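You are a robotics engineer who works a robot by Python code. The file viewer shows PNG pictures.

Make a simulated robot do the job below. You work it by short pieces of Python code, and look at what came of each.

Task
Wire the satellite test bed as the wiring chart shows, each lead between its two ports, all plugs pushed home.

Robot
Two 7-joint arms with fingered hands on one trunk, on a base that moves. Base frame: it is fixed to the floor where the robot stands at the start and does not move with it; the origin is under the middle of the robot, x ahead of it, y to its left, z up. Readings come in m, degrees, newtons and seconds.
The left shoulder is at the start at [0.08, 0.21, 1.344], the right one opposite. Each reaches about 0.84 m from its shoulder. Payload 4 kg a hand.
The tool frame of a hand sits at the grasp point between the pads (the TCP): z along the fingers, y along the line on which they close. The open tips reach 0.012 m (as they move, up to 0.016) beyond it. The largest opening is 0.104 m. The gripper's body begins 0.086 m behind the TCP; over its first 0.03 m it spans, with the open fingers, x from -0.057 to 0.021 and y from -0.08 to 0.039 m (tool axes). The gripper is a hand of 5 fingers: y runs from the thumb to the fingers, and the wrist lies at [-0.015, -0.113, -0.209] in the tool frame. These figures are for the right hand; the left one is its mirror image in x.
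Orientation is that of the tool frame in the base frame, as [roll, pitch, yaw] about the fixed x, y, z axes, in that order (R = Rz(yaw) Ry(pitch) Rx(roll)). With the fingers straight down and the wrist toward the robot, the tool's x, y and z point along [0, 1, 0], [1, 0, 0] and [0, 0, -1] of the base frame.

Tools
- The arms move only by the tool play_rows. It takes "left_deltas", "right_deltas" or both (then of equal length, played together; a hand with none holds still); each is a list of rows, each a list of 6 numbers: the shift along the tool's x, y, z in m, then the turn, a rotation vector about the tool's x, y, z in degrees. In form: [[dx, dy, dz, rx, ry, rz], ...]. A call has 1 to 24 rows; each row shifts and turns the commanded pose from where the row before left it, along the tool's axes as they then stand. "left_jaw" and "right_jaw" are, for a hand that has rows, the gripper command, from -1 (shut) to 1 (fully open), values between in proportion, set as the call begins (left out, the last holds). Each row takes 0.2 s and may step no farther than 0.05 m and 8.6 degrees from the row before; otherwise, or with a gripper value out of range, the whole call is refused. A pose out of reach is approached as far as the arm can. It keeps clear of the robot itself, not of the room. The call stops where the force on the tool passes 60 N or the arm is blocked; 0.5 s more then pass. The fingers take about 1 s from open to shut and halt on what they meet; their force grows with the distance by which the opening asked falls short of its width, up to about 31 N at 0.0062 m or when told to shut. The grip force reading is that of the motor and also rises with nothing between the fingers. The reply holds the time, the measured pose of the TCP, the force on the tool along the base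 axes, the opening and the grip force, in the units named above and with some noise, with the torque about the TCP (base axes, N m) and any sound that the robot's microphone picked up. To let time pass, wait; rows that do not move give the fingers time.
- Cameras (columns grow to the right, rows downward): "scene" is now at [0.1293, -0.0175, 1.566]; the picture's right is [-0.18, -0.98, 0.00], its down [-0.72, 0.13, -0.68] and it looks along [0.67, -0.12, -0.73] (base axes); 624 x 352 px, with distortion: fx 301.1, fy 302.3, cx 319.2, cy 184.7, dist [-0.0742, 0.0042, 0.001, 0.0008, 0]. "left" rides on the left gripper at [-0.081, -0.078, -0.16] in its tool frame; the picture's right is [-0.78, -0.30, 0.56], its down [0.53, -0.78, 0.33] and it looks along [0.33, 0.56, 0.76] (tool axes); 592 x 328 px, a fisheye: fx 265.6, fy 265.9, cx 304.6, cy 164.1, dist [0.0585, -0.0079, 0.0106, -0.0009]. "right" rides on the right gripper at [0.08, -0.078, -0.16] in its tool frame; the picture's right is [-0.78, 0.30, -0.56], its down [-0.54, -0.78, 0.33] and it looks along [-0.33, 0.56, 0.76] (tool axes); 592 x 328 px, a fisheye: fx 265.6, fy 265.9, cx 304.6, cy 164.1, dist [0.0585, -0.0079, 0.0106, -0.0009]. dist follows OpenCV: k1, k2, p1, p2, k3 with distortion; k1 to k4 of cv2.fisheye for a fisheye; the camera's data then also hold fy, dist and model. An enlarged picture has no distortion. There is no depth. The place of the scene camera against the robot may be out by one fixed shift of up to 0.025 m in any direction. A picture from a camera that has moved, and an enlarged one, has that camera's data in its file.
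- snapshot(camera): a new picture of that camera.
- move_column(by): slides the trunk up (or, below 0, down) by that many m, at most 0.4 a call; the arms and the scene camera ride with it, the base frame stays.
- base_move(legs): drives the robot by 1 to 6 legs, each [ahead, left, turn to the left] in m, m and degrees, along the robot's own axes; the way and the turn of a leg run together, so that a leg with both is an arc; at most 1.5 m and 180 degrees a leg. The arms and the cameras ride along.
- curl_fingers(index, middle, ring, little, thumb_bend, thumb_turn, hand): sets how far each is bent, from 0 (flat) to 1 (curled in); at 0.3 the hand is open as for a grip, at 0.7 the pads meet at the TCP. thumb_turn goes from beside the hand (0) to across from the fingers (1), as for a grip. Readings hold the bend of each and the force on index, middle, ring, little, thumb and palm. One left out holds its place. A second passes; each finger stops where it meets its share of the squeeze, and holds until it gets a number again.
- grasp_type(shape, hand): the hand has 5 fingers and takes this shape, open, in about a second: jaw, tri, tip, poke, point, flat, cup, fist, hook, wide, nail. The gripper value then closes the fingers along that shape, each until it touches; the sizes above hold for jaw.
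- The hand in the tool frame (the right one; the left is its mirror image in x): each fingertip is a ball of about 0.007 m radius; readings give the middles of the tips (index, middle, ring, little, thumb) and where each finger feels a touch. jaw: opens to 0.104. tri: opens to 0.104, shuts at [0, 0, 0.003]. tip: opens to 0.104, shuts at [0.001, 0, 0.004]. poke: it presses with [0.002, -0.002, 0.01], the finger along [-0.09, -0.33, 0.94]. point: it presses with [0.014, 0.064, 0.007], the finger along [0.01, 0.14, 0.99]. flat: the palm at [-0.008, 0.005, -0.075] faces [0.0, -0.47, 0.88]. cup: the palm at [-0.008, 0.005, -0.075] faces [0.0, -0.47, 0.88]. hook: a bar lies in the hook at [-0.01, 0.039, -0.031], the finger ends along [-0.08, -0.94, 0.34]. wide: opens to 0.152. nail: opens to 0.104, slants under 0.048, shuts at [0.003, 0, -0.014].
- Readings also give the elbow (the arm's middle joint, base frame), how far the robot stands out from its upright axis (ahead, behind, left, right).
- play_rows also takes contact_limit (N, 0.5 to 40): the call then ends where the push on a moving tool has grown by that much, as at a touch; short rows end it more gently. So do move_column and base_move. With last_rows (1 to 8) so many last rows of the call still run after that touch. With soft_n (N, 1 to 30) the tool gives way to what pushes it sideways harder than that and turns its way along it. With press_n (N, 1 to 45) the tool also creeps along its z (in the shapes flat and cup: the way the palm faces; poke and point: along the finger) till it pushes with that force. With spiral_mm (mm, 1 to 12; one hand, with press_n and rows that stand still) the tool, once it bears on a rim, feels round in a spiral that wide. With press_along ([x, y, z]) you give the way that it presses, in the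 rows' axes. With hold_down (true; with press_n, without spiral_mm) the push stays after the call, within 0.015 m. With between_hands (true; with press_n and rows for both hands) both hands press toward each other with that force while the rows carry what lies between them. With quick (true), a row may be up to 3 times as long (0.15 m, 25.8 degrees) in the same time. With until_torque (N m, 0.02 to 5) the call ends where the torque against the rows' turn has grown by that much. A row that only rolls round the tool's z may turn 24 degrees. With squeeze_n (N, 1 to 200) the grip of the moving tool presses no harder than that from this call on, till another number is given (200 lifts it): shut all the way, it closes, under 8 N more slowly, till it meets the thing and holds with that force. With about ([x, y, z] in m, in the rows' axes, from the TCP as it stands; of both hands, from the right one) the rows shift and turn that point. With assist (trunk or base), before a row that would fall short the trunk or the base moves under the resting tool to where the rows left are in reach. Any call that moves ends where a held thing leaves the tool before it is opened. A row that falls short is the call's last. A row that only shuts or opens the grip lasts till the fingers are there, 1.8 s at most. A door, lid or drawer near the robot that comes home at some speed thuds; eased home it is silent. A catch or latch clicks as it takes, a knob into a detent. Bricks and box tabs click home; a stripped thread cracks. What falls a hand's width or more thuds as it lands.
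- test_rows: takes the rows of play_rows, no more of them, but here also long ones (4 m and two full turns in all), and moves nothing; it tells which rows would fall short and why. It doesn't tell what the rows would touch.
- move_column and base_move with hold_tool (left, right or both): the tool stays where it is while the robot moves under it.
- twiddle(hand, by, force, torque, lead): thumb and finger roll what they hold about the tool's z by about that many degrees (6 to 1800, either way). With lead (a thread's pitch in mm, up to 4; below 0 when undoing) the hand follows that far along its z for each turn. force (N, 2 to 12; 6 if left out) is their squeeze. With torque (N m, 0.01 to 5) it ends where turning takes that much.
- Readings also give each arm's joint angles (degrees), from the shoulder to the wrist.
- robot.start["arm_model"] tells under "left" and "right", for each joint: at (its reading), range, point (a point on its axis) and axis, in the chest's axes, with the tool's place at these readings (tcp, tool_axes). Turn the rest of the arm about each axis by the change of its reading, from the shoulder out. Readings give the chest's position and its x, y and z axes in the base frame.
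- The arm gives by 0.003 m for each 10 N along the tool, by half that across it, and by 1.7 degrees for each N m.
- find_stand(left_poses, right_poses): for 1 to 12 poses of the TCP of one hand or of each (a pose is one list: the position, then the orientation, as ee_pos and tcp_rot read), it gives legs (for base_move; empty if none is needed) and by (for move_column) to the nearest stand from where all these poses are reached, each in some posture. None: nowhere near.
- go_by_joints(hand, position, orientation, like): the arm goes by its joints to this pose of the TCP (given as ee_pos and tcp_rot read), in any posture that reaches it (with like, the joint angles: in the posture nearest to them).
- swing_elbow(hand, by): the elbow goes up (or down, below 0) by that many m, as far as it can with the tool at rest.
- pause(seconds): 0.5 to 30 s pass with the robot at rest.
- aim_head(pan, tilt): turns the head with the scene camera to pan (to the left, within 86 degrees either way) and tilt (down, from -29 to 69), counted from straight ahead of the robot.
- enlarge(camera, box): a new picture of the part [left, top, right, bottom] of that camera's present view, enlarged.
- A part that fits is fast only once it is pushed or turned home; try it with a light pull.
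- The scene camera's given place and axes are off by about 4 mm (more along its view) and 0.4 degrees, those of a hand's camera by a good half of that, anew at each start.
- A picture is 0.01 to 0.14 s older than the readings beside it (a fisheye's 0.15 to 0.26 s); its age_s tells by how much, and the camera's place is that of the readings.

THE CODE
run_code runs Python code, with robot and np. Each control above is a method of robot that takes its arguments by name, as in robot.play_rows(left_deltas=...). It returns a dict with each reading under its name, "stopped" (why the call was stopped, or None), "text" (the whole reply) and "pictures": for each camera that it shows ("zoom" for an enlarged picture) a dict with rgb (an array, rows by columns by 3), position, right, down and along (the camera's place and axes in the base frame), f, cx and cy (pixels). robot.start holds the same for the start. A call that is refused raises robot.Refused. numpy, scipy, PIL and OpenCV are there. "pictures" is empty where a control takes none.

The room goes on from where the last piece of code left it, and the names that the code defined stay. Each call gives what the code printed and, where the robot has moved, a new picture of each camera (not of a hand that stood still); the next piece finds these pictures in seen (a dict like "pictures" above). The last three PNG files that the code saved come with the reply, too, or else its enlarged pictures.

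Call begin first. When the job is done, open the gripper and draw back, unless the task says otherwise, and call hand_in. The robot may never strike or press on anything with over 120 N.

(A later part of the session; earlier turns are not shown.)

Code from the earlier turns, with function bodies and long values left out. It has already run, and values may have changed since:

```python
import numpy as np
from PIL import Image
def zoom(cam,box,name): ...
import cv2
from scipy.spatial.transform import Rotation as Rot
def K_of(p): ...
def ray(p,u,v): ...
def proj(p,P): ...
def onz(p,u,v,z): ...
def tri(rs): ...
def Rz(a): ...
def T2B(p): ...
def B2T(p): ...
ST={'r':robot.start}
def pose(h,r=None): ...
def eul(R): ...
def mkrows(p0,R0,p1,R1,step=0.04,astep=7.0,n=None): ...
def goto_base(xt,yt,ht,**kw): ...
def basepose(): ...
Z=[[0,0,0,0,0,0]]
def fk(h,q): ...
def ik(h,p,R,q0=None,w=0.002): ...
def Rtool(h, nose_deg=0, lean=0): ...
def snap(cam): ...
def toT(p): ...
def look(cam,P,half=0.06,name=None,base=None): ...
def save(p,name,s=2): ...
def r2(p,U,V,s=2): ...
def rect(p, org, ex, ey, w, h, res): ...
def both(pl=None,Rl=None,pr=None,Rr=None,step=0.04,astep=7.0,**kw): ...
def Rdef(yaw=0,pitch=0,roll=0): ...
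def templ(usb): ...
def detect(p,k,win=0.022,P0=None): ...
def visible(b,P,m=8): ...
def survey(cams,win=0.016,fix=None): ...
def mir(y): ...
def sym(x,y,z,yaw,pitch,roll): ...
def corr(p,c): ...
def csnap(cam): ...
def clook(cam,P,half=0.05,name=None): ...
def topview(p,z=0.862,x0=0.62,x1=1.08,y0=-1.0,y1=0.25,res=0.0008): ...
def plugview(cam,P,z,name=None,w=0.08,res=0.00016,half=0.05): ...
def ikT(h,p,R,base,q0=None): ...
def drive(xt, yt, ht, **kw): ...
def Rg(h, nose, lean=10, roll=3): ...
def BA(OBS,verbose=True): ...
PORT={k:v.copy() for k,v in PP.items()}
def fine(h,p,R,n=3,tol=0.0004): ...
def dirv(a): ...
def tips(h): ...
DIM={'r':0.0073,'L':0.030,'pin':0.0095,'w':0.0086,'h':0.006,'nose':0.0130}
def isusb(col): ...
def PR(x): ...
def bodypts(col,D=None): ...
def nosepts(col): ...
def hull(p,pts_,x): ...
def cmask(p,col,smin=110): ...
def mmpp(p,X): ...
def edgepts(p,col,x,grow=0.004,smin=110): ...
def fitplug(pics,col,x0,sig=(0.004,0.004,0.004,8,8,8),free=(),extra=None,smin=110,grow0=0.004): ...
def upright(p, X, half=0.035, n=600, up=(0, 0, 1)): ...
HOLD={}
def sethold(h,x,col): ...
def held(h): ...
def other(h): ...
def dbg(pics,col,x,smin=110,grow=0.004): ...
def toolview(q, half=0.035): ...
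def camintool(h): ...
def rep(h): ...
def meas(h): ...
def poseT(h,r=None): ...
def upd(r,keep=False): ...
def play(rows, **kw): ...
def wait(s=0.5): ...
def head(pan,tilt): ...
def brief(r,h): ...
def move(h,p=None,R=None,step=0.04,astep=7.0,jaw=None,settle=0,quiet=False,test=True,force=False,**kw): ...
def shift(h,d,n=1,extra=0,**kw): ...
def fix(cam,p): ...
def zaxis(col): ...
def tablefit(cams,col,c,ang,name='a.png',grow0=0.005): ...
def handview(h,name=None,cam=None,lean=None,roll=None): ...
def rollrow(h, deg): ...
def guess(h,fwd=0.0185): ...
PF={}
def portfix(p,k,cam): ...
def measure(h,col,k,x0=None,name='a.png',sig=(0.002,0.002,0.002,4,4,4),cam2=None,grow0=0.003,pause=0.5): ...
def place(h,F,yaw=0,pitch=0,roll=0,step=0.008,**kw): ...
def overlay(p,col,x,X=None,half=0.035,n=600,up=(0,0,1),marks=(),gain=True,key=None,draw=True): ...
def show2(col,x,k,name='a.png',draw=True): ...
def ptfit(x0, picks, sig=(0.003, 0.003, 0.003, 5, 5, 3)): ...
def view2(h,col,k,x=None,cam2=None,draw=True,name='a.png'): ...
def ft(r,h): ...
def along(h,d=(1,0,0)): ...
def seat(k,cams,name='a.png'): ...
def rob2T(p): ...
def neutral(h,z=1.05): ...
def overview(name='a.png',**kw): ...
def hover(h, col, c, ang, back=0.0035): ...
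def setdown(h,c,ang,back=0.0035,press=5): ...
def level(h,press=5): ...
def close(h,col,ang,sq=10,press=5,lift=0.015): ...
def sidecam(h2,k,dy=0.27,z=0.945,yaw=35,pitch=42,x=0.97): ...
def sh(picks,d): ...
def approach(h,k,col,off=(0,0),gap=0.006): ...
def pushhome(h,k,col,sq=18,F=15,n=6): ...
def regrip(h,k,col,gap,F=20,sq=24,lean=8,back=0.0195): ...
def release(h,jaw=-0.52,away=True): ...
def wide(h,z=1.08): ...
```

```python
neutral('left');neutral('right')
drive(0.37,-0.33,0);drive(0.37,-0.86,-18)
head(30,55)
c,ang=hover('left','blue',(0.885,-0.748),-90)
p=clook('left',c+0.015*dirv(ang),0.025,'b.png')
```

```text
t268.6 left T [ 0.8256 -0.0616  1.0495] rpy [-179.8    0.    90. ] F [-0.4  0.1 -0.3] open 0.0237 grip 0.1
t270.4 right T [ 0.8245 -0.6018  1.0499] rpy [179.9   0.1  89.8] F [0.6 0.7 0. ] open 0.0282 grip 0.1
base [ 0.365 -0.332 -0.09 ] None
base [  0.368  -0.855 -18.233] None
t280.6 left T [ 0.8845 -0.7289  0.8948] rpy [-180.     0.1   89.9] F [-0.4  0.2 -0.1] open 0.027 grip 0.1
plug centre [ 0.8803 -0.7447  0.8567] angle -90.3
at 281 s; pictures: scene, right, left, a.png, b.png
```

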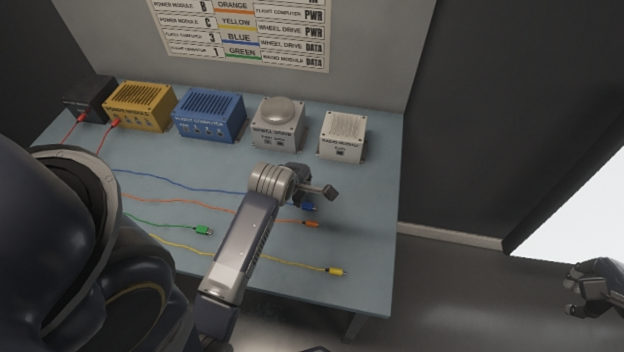

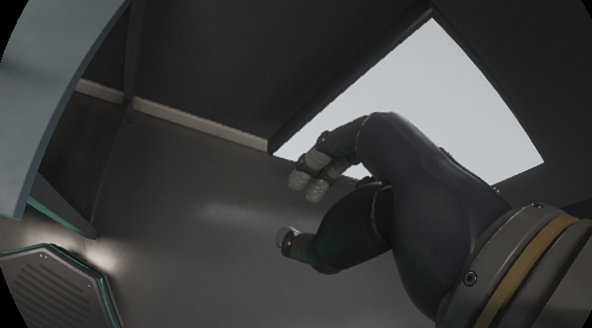

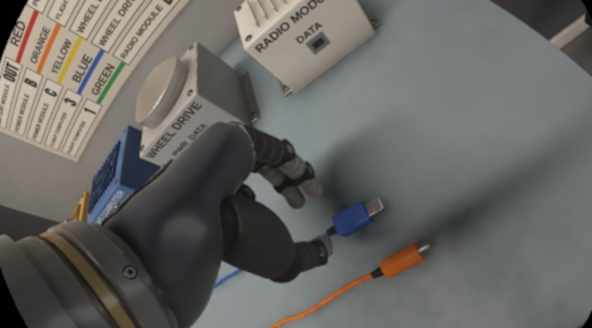

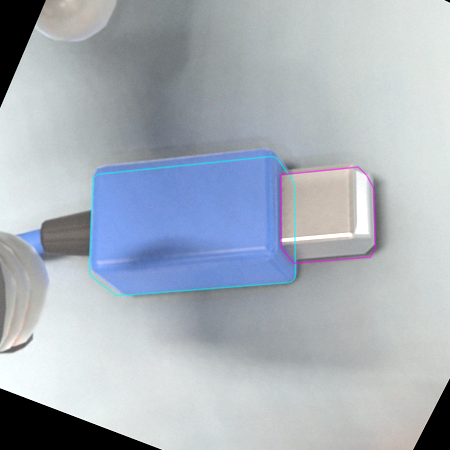

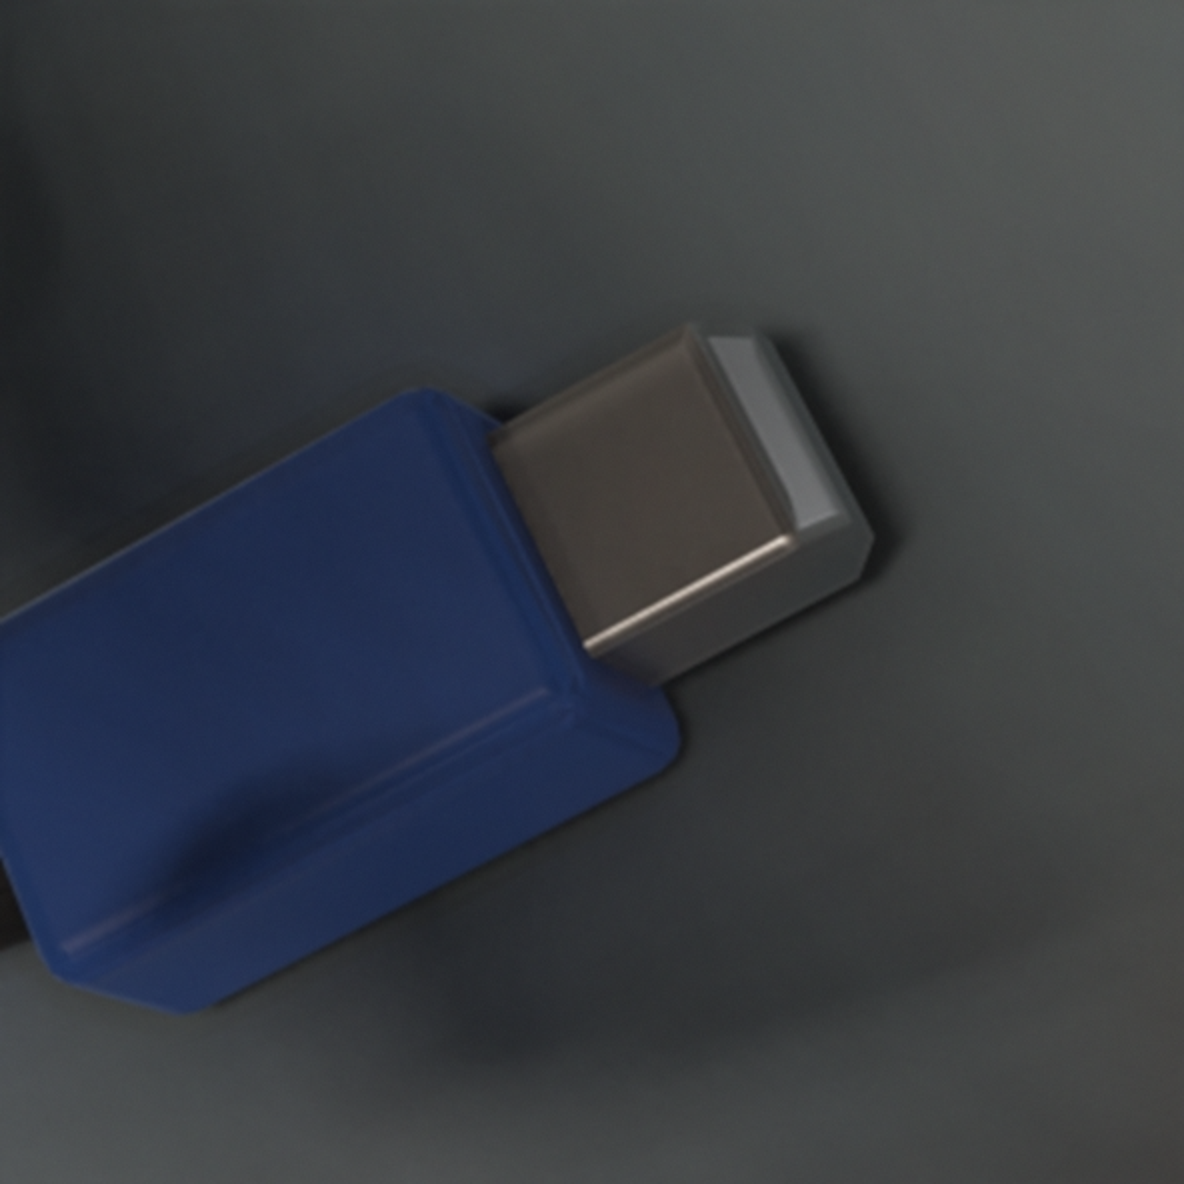

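```python
DIM['h']=0.007;DIM['w']=0.0088
c,ang=tablefit(['left'],'blue',c,ang)
def setdown(h,c,ang,back=0.0045,press=5,lean=0,lev=True):
    tg=c-back*dirv(ang);R=Rg(h,ang,lean,-0.7 if h=='left' else 0)
    move(h,[tg[0],tg[1],0.885],R,step=0.01,quiet=True)
    r=move(h,[tg[0],tg[1],0.864],R,step=0.003,contact_limit=3,quiet=True)
    if r['stopped'] and poseT(h)[0][2]>0.8665: print('early contact');brief(r,h);ft(r,h);return False
    r=play({h:Z*5},press_n=press);brief(r,h);ft(r,h)
    if lev: level(h,press)
    return poseT(h)[0][2]<0.8645
def close(h,col,ang,sq=10,press=5,lift=0.015):
    r=play({h:Z*4},press_n=press,squeeze_n=sq,**{h+'_jaw':-1});brief(r,h)
    wait(0.5);p,R=poseT(h)
    c2,a2=tablefit([h],col,(p+0.004*dirv(ang))[:2],ang,name='b.png',grow0=0.003)
    sethold(h,np.r_[c2+0.015*dirv(a2),a2,0,0],col);print('hold',HOLD[h][0])
    r=shift(h,[0,0,lift],n=3);ft(r,h);return r
if setdown('left',c,ang,lean=3,press=3):
    close('left','blue',ang,sq=14,press=3,lift=0.008)
```

```text
plug centre [ 0.8805 -0.7454  0.8577] angle -90.3
t285.1 left T [ 0.8806 -0.741   0.8621] rpy [-179.5    3.    89.8] F [ 0.8 -0.4  3.9] open 0.0273 grip 0.0
   F [ 0.8 -0.4  3.9] M [ 0.03 -0.07  0.02] fingers [0.0, 3.4, 0.0, 0.1, 0.1, 0.0] [None, [0.013, 0.0188, 0.0115], None, None, None]
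-0.8 [0.0, 2.4, 0.0, 0.1, 1.2, 0.1]
t285.9 left T [ 0.8811 -0.7404  0.8621] rpy [179.7   2.9  89.5] F [0.5 0.2 3.5] open 0.0272 grip 0.0
t287.2 left T [ 0.8808 -0.7418  0.862 ] rpy [-180.     3.    89.5] F [-0.7  0.1  3.8] open 0.0144 grip 14.4
plug centre [ 0.8802 -0.7463  0.8577] angle -90.7
hold [-0.0192 -0.0006  0.0053]
t288.6 left T [ 0.8807 -0.7411  0.8696] rpy [-180.     3.    89.5] F [ 0.   0.4 -0.3] open 0.0137 grip 13.9
   F [ 0.   0.4 -0.3] M [-0.01 -0.01  0.  ] fingers [6.5, 6.6, 0.0, 0.0, 13.1, 0.0] [[-0.008, 0.0098, 0.0036], [0.0082, 0.0093, 0.003], None, None, [-0.0006, -0.0092, 0.0025]]
at 289 s; pictures: scene, left, a.png, b.png
```

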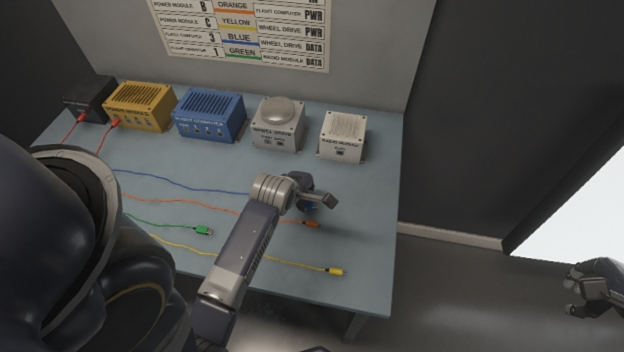

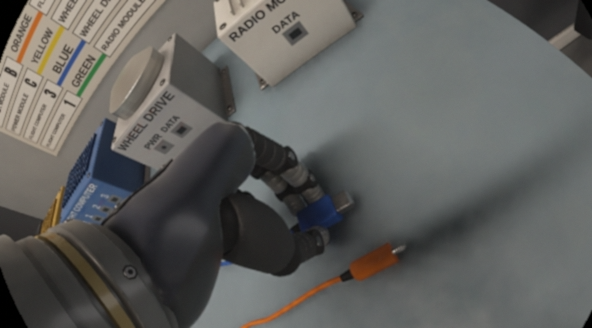

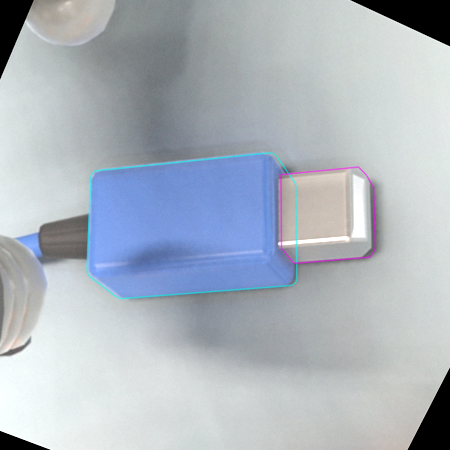

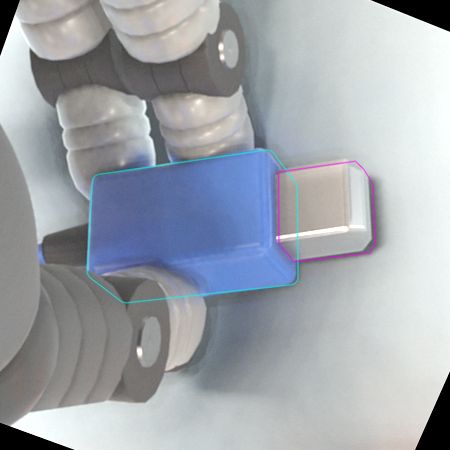

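```python
shift('left',[0.01,-0.10,0.005],n=10)
move('left',[0.95,-0.76,0.93],Rg('left',-60,3,0),step=0.02)
move('left',[0.985,-0.63,0.915],Rg('left',0,3,0),step=0.02,astep=6)
place('left',PORT['WD']-[0.034,0,0])
move('right',[0.85,-1.05,1.0],Rdef(10,25),quiet=True)
sidecam('right','WD',dy=0.29,x=0.96)
def portfix(p,k,cam):
    Q,sc,_=detect(p,k,0.004)
    key=(cam,tuple(np.round(p['position'],5)))
    if sc>0.8:
        a=Q-p['position'];b=PORT[k]-p['position'];a/=np.linalg.norm(a);b/=np.linalg.norm(b)
        PF[key]=Rot.from_rotvec(np.cross(a,b)).as_matrix()
        print('port',k,'seen off by',((Q-PORT[k])*1000).round(1),round(float(sc),2))
    elif key not in PF:
        print('port',k,'not seen, no cache',round(float(sc),2));return p
    q=dict(p)
    for kk in('right','down','along'): q[kk]=PF[key]@p[kk]
    return q
view2('left','blue','WD')
print(ST['ab'][1]['position'],ST['r']['left_joint angles'],ST['r']['right_joint angles'])
```

```text
t291.1 left T [ 0.8904 -0.8411  0.8745] rpy [-180.     3.    89.5] F [-0.1 -0.2  0.3] open 0.0128 grip 14.2
t292.7 left T [ 0.9502 -0.7593  0.9299] rpy [180.    3.  120.2] F [0.8 0.6 0.3] open 0.0127 grip 14.2
t295.1 left T [ 0.9848 -0.6302  0.9149] rpy [-179.9    2.9  179.8] F [-0.7 -0.6 -0.4] open 0.0127 grip 14.1
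t296.1 left T [ 0.9971 -0.6245  0.8963] rpy [-179.9    2.9 -179.9] F [0.4 0.2 0.6] open 0.0127 grip 14.0
held [ 1.0165 -0.6251  0.892  -0.0713 -0.0598 -0.0601]
t299.5 right T [ 0.9597 -0.915   0.9453] rpy [138.   -0.2 125. ] F [-0.1 -0.4 -0.1] open 0.0282 grip 0.0
port WD seen off by [ 0.  -0.1 -2.6] 0.92
[ 0.7789 -0.9456  1.0131] [2.1, 37.2, 18.8, 53.0, -48.2, -87.3, 93.7] [-12.1, 24.7, -16.3, 55.5, 93.9, -27.1, -92.0]
at 300 s; pictures: scene, right, left, a.png
```

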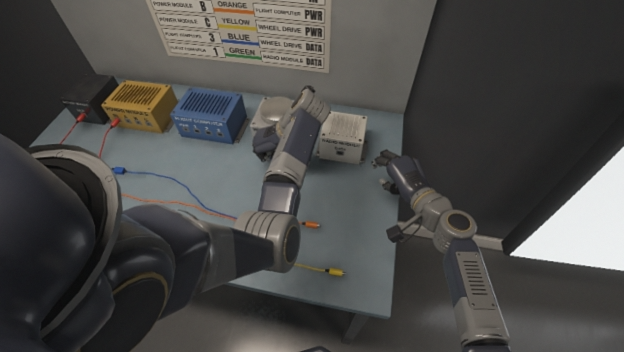

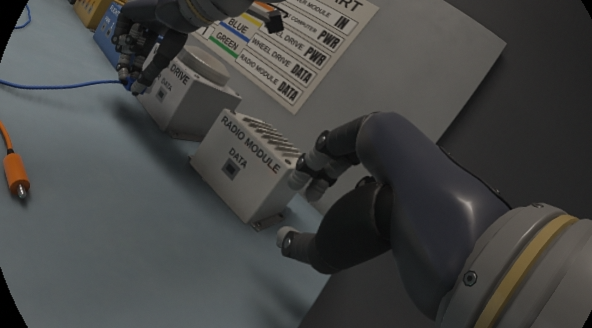

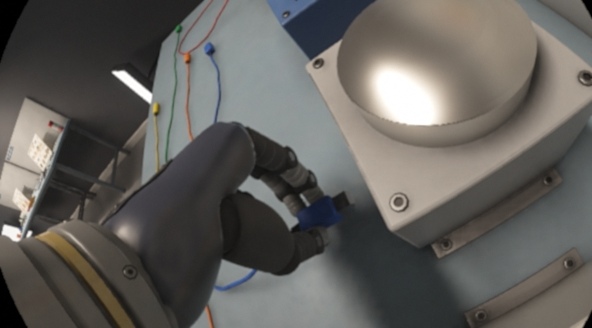

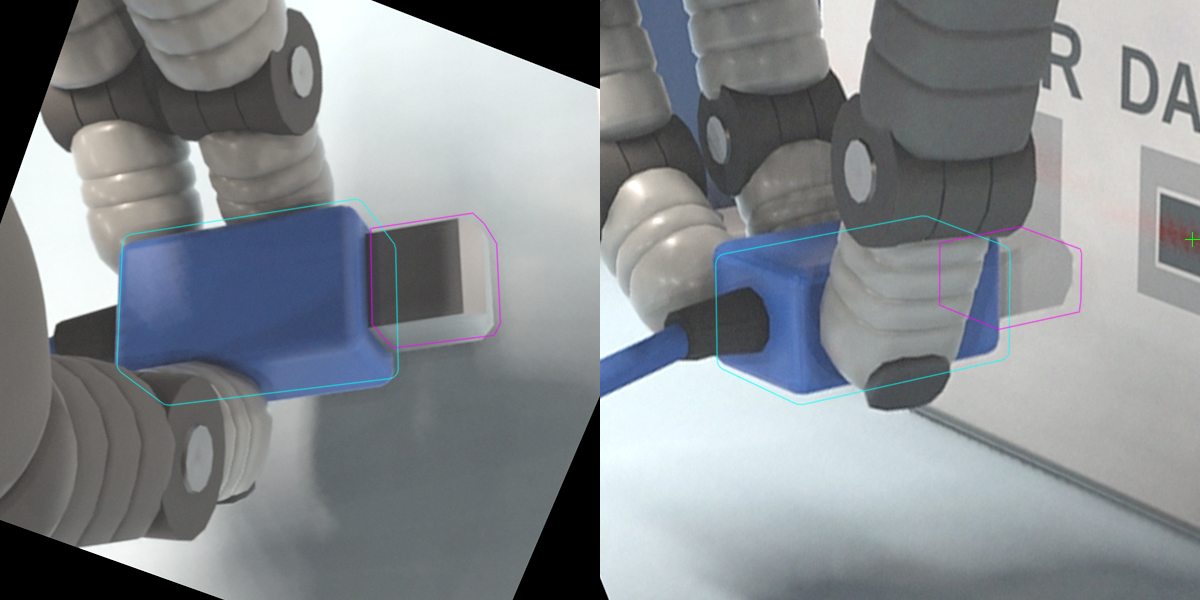

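```python
a,b=ST['ab']
x=fitplug([a,b],'blue',held('left'),(0.0015,0.0015,0.0015,2,2,2),smin=80,grow0=0.002);print(x,(x[:3]-PORT['WD'])*1000)
show2('blue',x,'WD','b.png')
```

```text
[ 1.0154 -0.6266  0.8939 -0.0194  0.1222  0.464 ] [-35.3345  -1.3049   1.8736]
at 300 s; pictures: b.png
```

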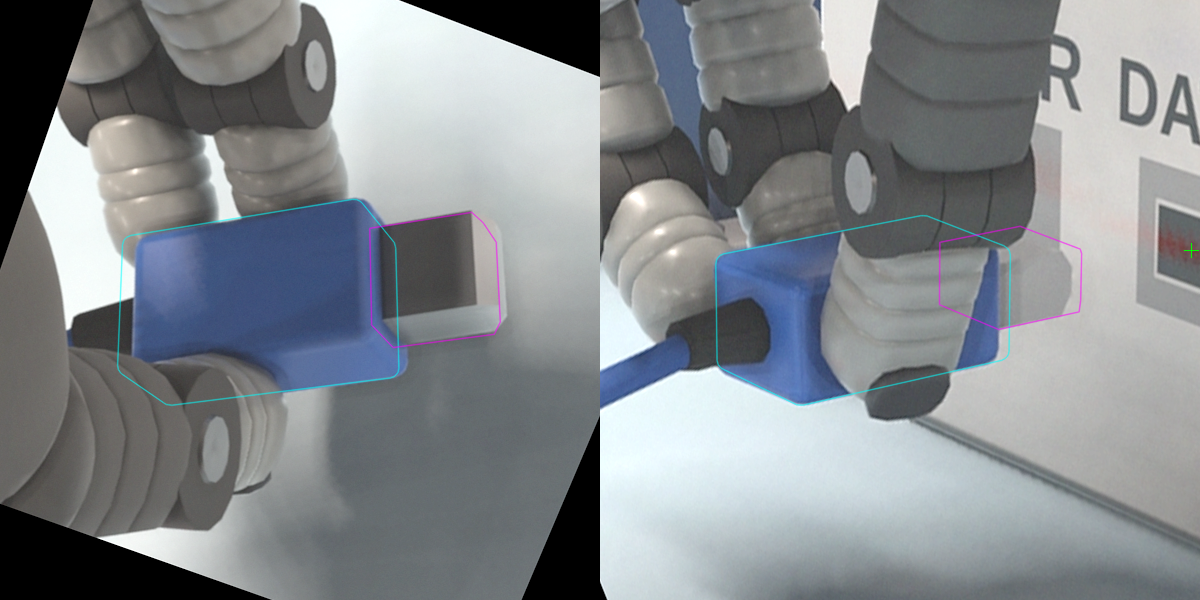

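```python
x[0]+=0.0008
sethold('left',x,'blue')
approach('left','WD','blue')
view2('left','blue','WD')
```

```text
t301.3 left T [ 1.0129 -0.6231  0.8941] rpy [-179.4    2.8 -179.9] F [-0.2  0.9  0. ] open 0.0126 grip 13.6
held [ 1.032  -0.6253  0.8917 -0.0578 -0.0095 -0.1054]
STOPPED: stopped in row 9 (left hand): the force on the tool changed by as much as was asked; the commanded pose now lies on the row's line, as far along as the tool got
t303.6 left T [ 1.0198 -0.6221  0.8937] rpy [-179.3    2.8 -179.9] F [-2.3  0.5 -0.2] open 0.0127 grip 14.1
   F [-2.3  0.5 -0.2] M [-0.01 -0.03 -0.02] fingers [6.2, 7.0, 0.0, 0.0, 13.2, 0.0] [[-0.0077, 0.0091, 0.0041], [0.0099, 0.0087, 0.0032], None, None, [0.0007, -0.0089, 0.0037]]
depth of the tip (mm) 1.1
at 304 s; pictures: scene, left, a.png
```

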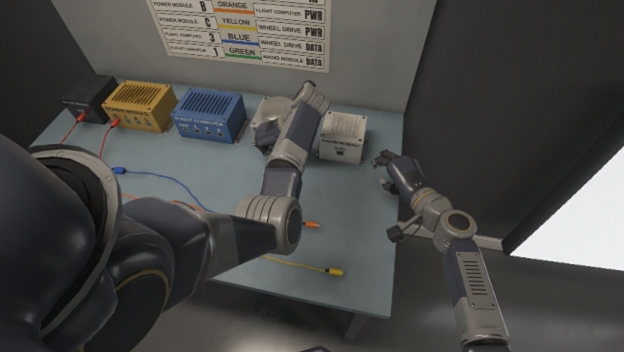

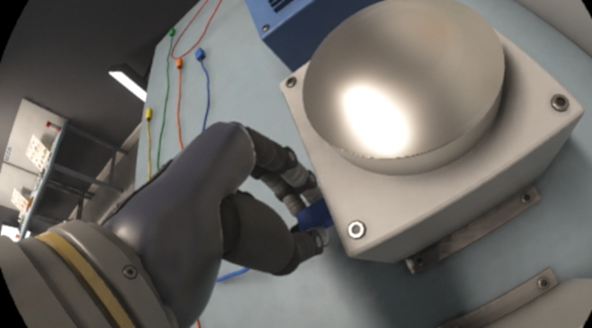

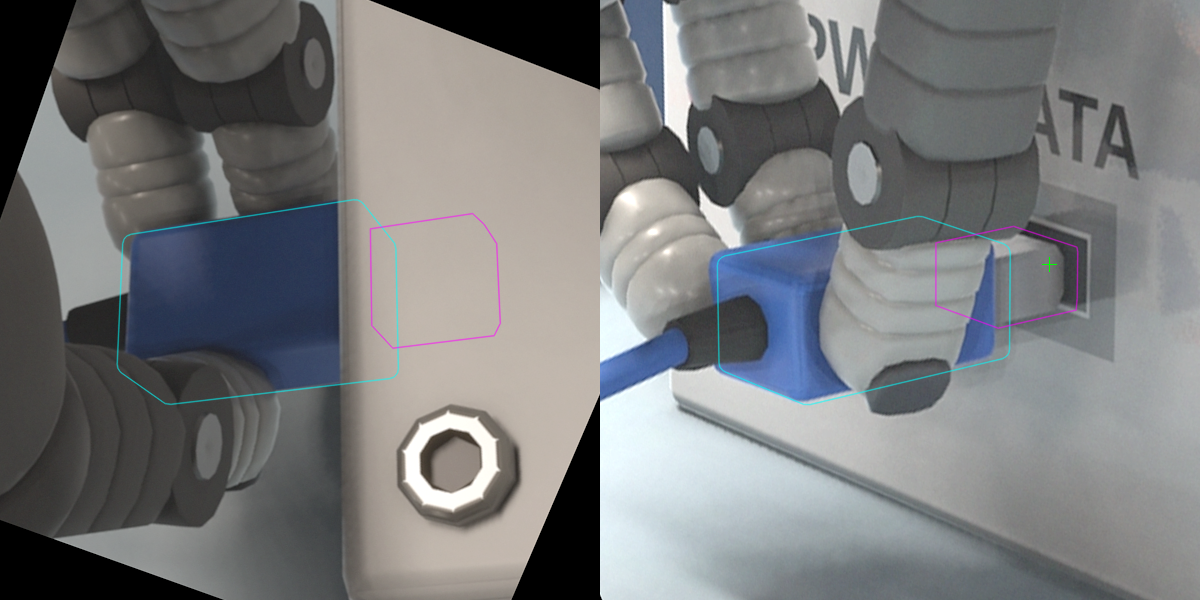

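```python
def faceview(cam,k,name='a.png'):
    b=portfix(clook(cam,PORT[k]-[0.003,0,0],0.02),k,cam)
    im,_=rect(b,PORT[k],[0,-1,0],[0,0,-1],0.04,0.03,0.00005)
    im=im.astype(float);im=np.ascontiguousarray((255*(im/max(np.percentile(im,99.5),60)).clip(0,1)**0.7).astype(np.uint8))
    for i in range(-18,19,2):
        cv2.line(im,(400+i*20,0),(400+i*20,14 if i%10 else 30),(255,255,0),1)
        cv2.line(im,(0,300+i*20),(14 if i%10 else 30,300+i*20),(255,255,0),1)
    Image.fromarray(im).save(name)
faceview('right','WD')
```

```text
at 304 s; pictures: a.png
```

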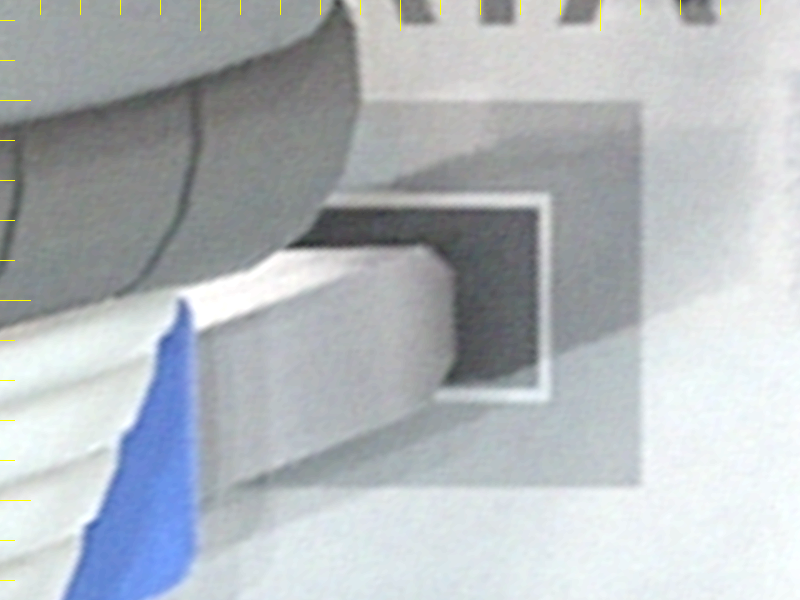

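```python
def nudge(h,k,col,dy,dz,adv=0.007):
    shift(h,[-0.0015,0,0],n=1)
    shift(h,[0,dy,dz],n=1)
    r=shift(h,[adv,0,0],n=7,contact_limit=2.5);ft(r,h)
    n=DIM['nose'] if isusb(col) else DIM['pin']
    print('depth of the tip (mm)',round((held(h)[0]+n-PORT[k][0])*1000,1),'off',((held(h)[:3]-PORT[k])*1000).round(1))
nudge('left','WD','blue',-0.0028,0.0008)
wait(0.5);faceview('right','WD')
```

```text
t305.2 left T [ 1.0174 -0.6224  0.8935] rpy [-179.3    2.9 -179.8] F [ 0.7 -0.6 -0.4] open 0.0126 grip 14.6
t305.9 left T [ 1.0172 -0.6255  0.8948] rpy [-179.3    2.9 -179.8] F [-1.  -0.4  0.4] open 0.0126 grip 13.6
STOPPED: stopped in row 7 (left hand): the force on the tool changed by as much as was asked; the commanded pose now lies on the row's line, as far along as the tool got
t307.8 left T [ 1.0212 -0.6263  0.8938] rpy [-179.3    2.9 -179.8] F [ 0.7 -0.1 -0.6] open 0.0124 grip 13.9
   F [ 0.7 -0.1 -0.6] M [ 0.01 -0.01 -0.01] fingers [7.0, 6.1, 0.1, 0.0, 12.7, 0.0] [[-0.0091, 0.0087, 0.0033], [0.0093, 0.0074, 0.0047], None, None, [0.0002, -0.0093, 0.0027]]
depth of the tip (mm) 2.5 off [-10.5  -3.1  -0.6]
at 308 s; pictures: scene, a.png
```

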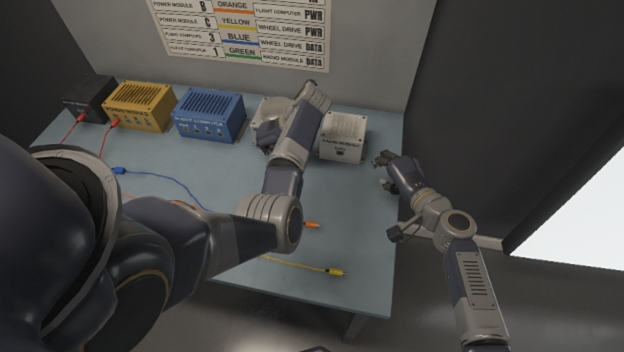

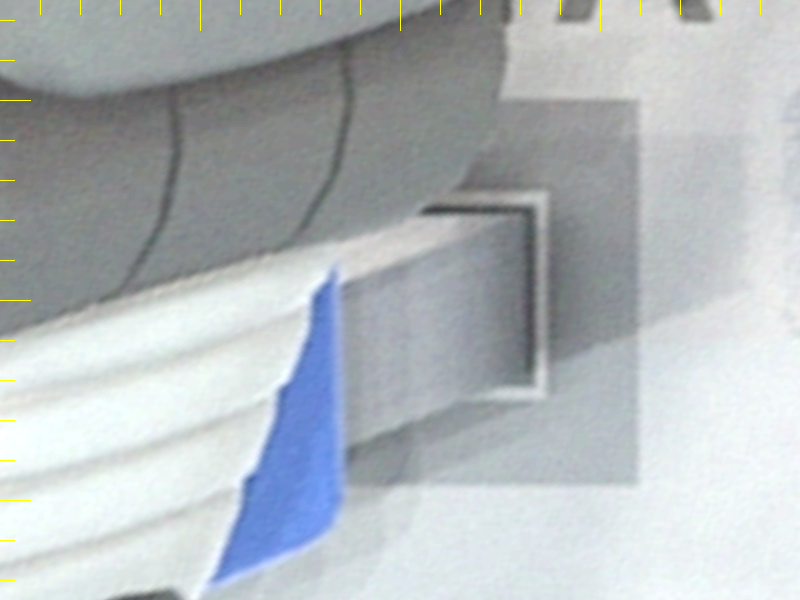

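```python
r=pushhome('left','WD','blue',sq=25,F=18,n=10)
wait(0.5);faceview('right','WD')
```

```text
SOUND heard snap
t311.2 left T [ 1.0341 -0.6251  0.8949] rpy [-179.4    2.1 -179.3] F [-15.7   1.    2.3] open 0.0104 grip 25.0
   F [-15.7   1.    2.3] M [0.   0.05 0.05] fingers [12.5, 13.0, 0.0, 0.1, 25.4, 0.1] [[-0.0079, 0.0088, 0.0042], [0.0104, 0.0085, 0.0028], None, None, [0.0027, -0.009, 0.0031]]
gap to the face (mm) -2.4 snap
port WD not seen, no cache 0.0
at 312 s; pictures: scene, left, a.png
```

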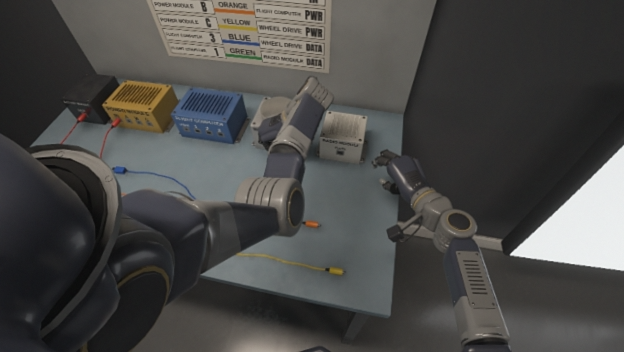

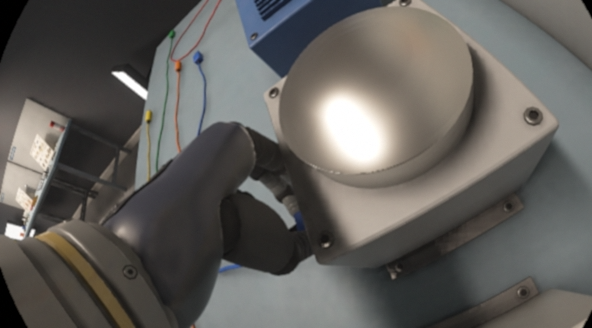

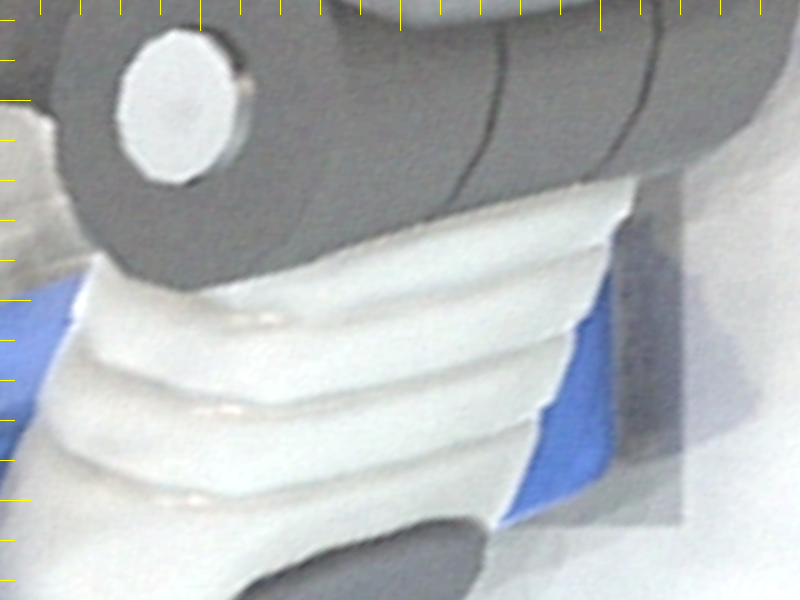

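```python
r=play({'left':Z*4},press_n=18,press_along=along('left'));brief(r,'left')
release('left',jaw=-0.48)
seat('WD',['left','right'],'b.png')
wide('left');wide('right')
drive(0.38,-0.25,0);head(0,58)
overview()
```

```text
t312.7 left T [ 1.0343 -0.6251  0.894 ] rpy [-179.5    2.1 -179.1] F [-17.5   0.4   1.4] open 0.0104 grip 25.3
t313.8 left T [ 1.0342 -0.6252  0.8942] rpy [-179.6    2.2 -179.2] F [-9.6  0.   0.6] open 0.0104 grip 25.2
t314.7 left T [ 1.0321 -0.6252  0.8945] rpy [-179.6    2.4 -179.4] F [-4.   1.1 -0.5] open 0.0104 grip 25.3
   F [ 0.4 -0.7  0.3] M [-0.01  0.   -0.01] fingers [0.0, 0.0, 0.1, 0.0, 0.0, 0.1] None
t319.3 left T [ 1.0288 -0.6254  0.9161] rpy [-179.6    2.6 -179.5] F [0.4 0.3 0.2] open 0.0267 grip 0.0
t320.7 left T [ 0.9729 -0.6251  0.9467] rpy [-179.6    2.8 -179.6] F [-0.2 -0.3  0.1] open 0.0267 grip 0.1
base [ 0.378 -0.252 -0.197] None
at 337 s; pictures: scene, right, left, b.png, a.png
```

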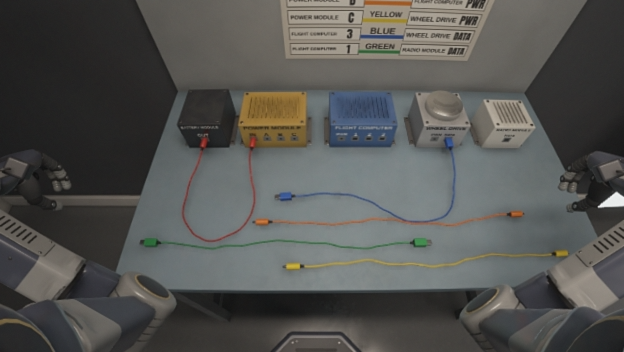

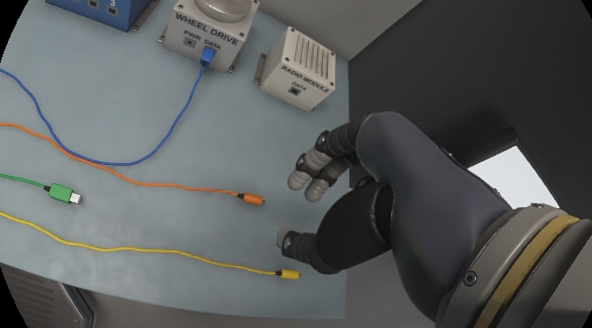

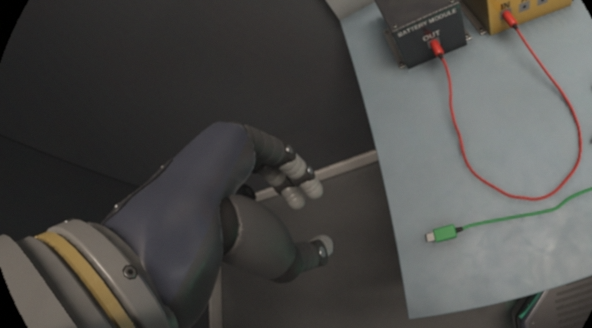

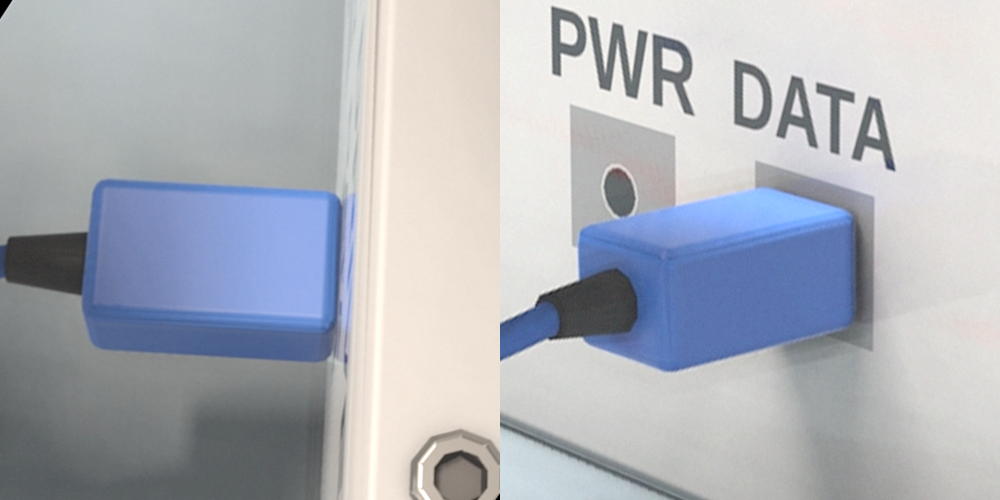

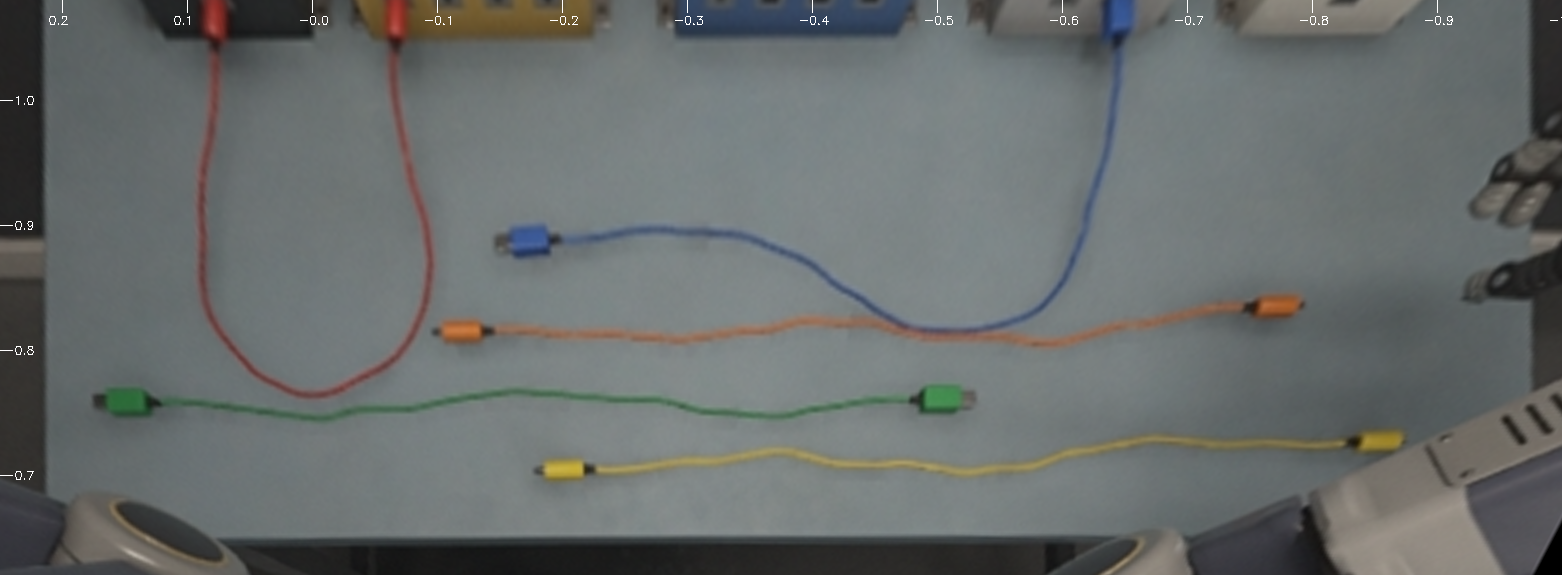

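```python
neutral('right');neutral('left')
drive(0.43,-0.17,12);head(-25,55)
c,ang=hover('right','blue',(0.887,-0.173),92)
if setdown('right',c,ang,lean=3,press=3):
    close('right','blue',ang,sq=14,press=3)
```

```text
t339.2 right T [ 0.7972 -0.5235  1.0493] rpy [-180.    -0.1   89.9] F [-0.   0.2 -0.4] open 0.0282 grip 0.1
t341.6 left T [0.7986 0.0167 1.0503] rpy [-179.9    0.1   89.8] F [ 0.  -0.6 -0.5] open 0.0267 grip 0.1
base [ 0.435 -0.171 12.097] None
t348.6 right T [ 0.8877 -0.1931  0.895 ] rpy [-179.9    0.    92.2] F [-0.5  1.1  0.1] open 0.0282 grip 0.1
plug centre [ 0.8855 -0.176   0.8577] angle 95.9
t353.3 right T [ 0.8865 -0.1799  0.8624] rpy [179.7  -3.   95.8] F [1.5 0.3 4.2] open 0.029 grip 0.1
   F [1.5 0.3 4.2] M [-0.04 -0.05  0.02] fingers [0.1, 3.0, 0.0, 0.0, 0.6, 0.0] [None, [-0.0131, 0.0198, 0.0107], None, None, [0.0041, -0.0252, 0.011]]
-0.8 [0.0, 1.2, 0.1, 0.0, 2.3, 0.0]
t354.3 right T [ 0.8864 -0.1802  0.8626] rpy [179.1  -2.7  95.8] F [-0.1  0.8  2.9] open 0.0292 grip 0.0
t355.6 right T [ 0.8864 -0.1811  0.8615] rpy [179.3  -2.8  95.8] F [-1.1 -0.1  0.7] open 0.016 grip 13.8
plug centre [ 0.8876 -0.1773  0.8577] angle 94.6
hold [0.0184 0.0018 0.0047]
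t357.1 right T [ 0.8866 -0.1808  0.8763] rpy [179.3  -2.8  95.7] F [-0.1  0.2  0.5] open 0.0153 grip 13.8
   F [-0.1  0.2  0.5] M [ 0.04 -0.02  0.02] fingers [5.9, 6.0, 0.1, 0.0, 12.2, 0.1] [[0.0093, 0.009, 0.0026], [-0.0089, 0.0082, 0.0028], None, None, [0.0002, -0.0089, 0.0025]]
at 357 s; pictures: scene, right, left, a.png, b.png
```

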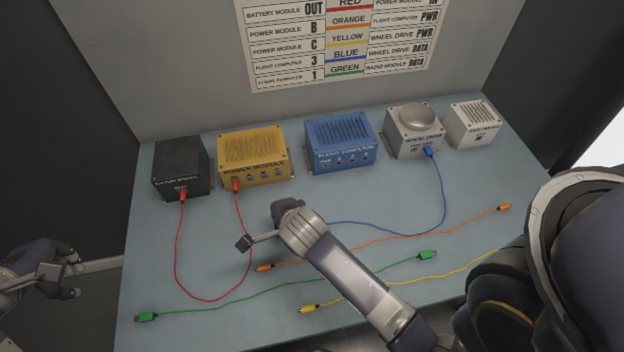

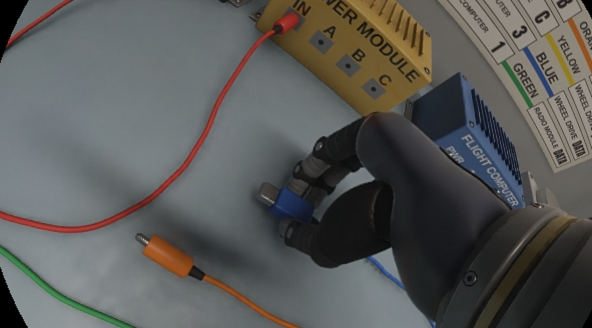

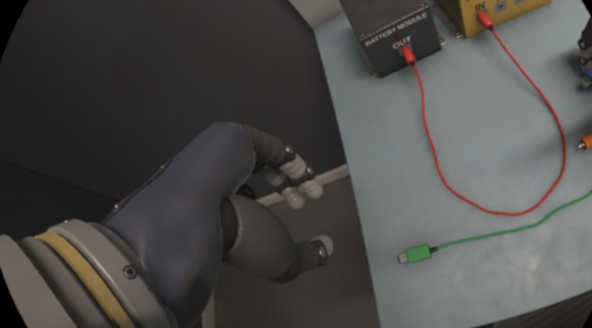

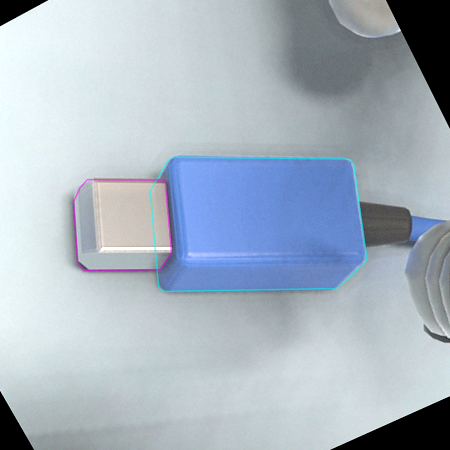

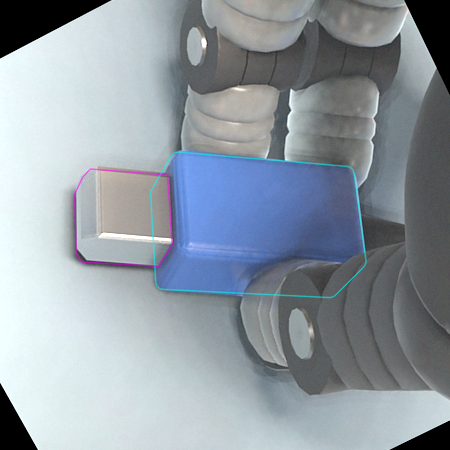

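```python
move('right',[0.95,-0.25,0.90],Rg('right',50,3,0),step=0.015,astep=5)
move('right',[0.985,-0.43,0.90],Rg('right',0,3,0),step=0.015,astep=5)
place('right',PORT['F3']-[0.034,0,0])
move('left',[0.88,-0.08,1.02],Rdef(-20,30),quiet=True)
sidecam('left','F3',dy=0.27,x=0.965)
view2('right','blue','F3')
print(ST['ab'][1]['position'],ST['r']['left_joint angles'],ST['r']['right_joint angles'])
```

```text
t359.7 right T [ 0.9498 -0.2496  0.8999] rpy [-179.9   -3.2   49.8] F [0.6 0.7 0.2] open 0.0143 grip 13.7
t363.5 right T [ 0.9854 -0.4301  0.8997] rpy [-179.9   -3.     0.2] F [-0.6  0.9 -0.6] open 0.0144 grip 14.3
t364.3 right T [ 0.9971 -0.4373  0.8959] rpy [179.5  -2.9   0.9] F [-0.5 -1.2  0.9] open 0.0145 grip 14.3
held [ 1.0158 -0.4389  0.8922 -0.2129  0.1166  0.182 ]
t367.6 left T [ 0.9648 -0.1688  0.9445] rpy [138.1  -0.1  55.2] F [ 0.3 -0.6 -0.3] open 0.0271 grip 0.0
port F3 seen off by [ 0.   2.3 -1.4] 0.93
[ 0.7835 -0.1404  1.0141] [-14.6, 9.8, -14.0, 73.1, 80.1, -18.8, -80.9] [7.5, 26.5, -0.8, 67.2, -37.2, -93.2, 93.2]
at 368 s; pictures: scene, right, left, a.png
```

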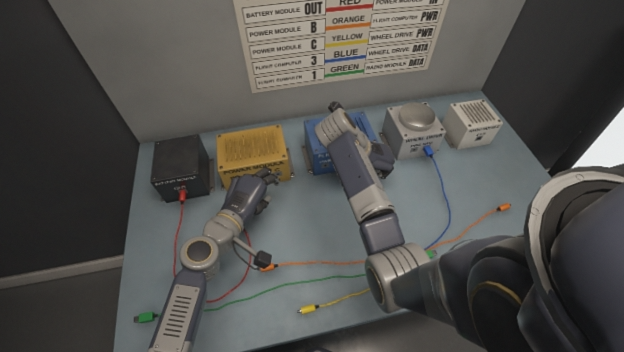

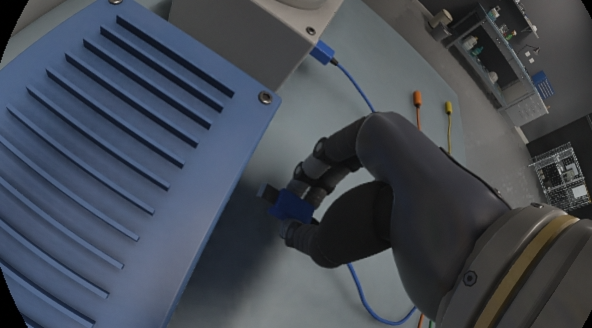

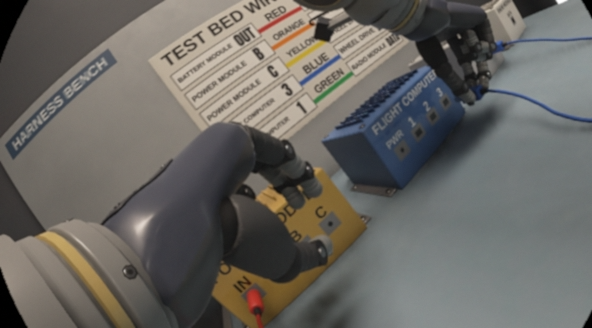

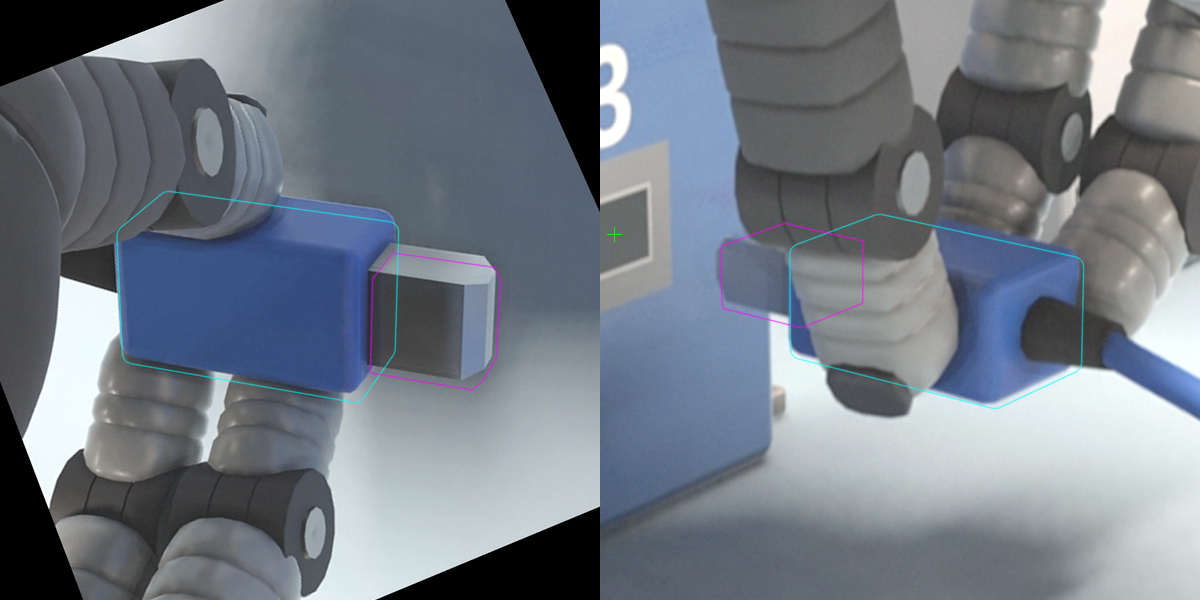

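```python
approach('right','F3','blue',off=(-0.001,0))
wait(0.5);faceview('left','F3')
```

```text
t369.3 right T [ 1.0119 -0.4383  0.8958] rpy [179.2  -2.7   1.2] F [ 0.4 -0.7 -0.2] open 0.0146 grip 14.3
held [ 1.0306 -0.4398  0.892   0.0723 -0.0575 -0.1211]
STOPPED: stopped in row 10 (right hand): the force on the tool changed by as much as was asked; the commanded pose now lies on the row's line, as far along as the tool got
t372.1 right T [ 1.0209 -0.4385  0.895 ] rpy [179.1  -2.8   1.3] F [-0.8  1.2 -0.5] open 0.0144 grip 14.1
   F [-0.8  1.2 -0.5] M [ 0.   -0.02  0.  ] fingers [5.8, 7.1, 0.1, 0.0, 12.9, 0.0] [[0.0081, 0.0081, 0.0031], [-0.0094, 0.0096, 0.0032], None, None, [-0.0011, -0.0104, 0.0027]]
depth of the tip (mm) 2.7
at 373 s; pictures: scene, right, a.png
```

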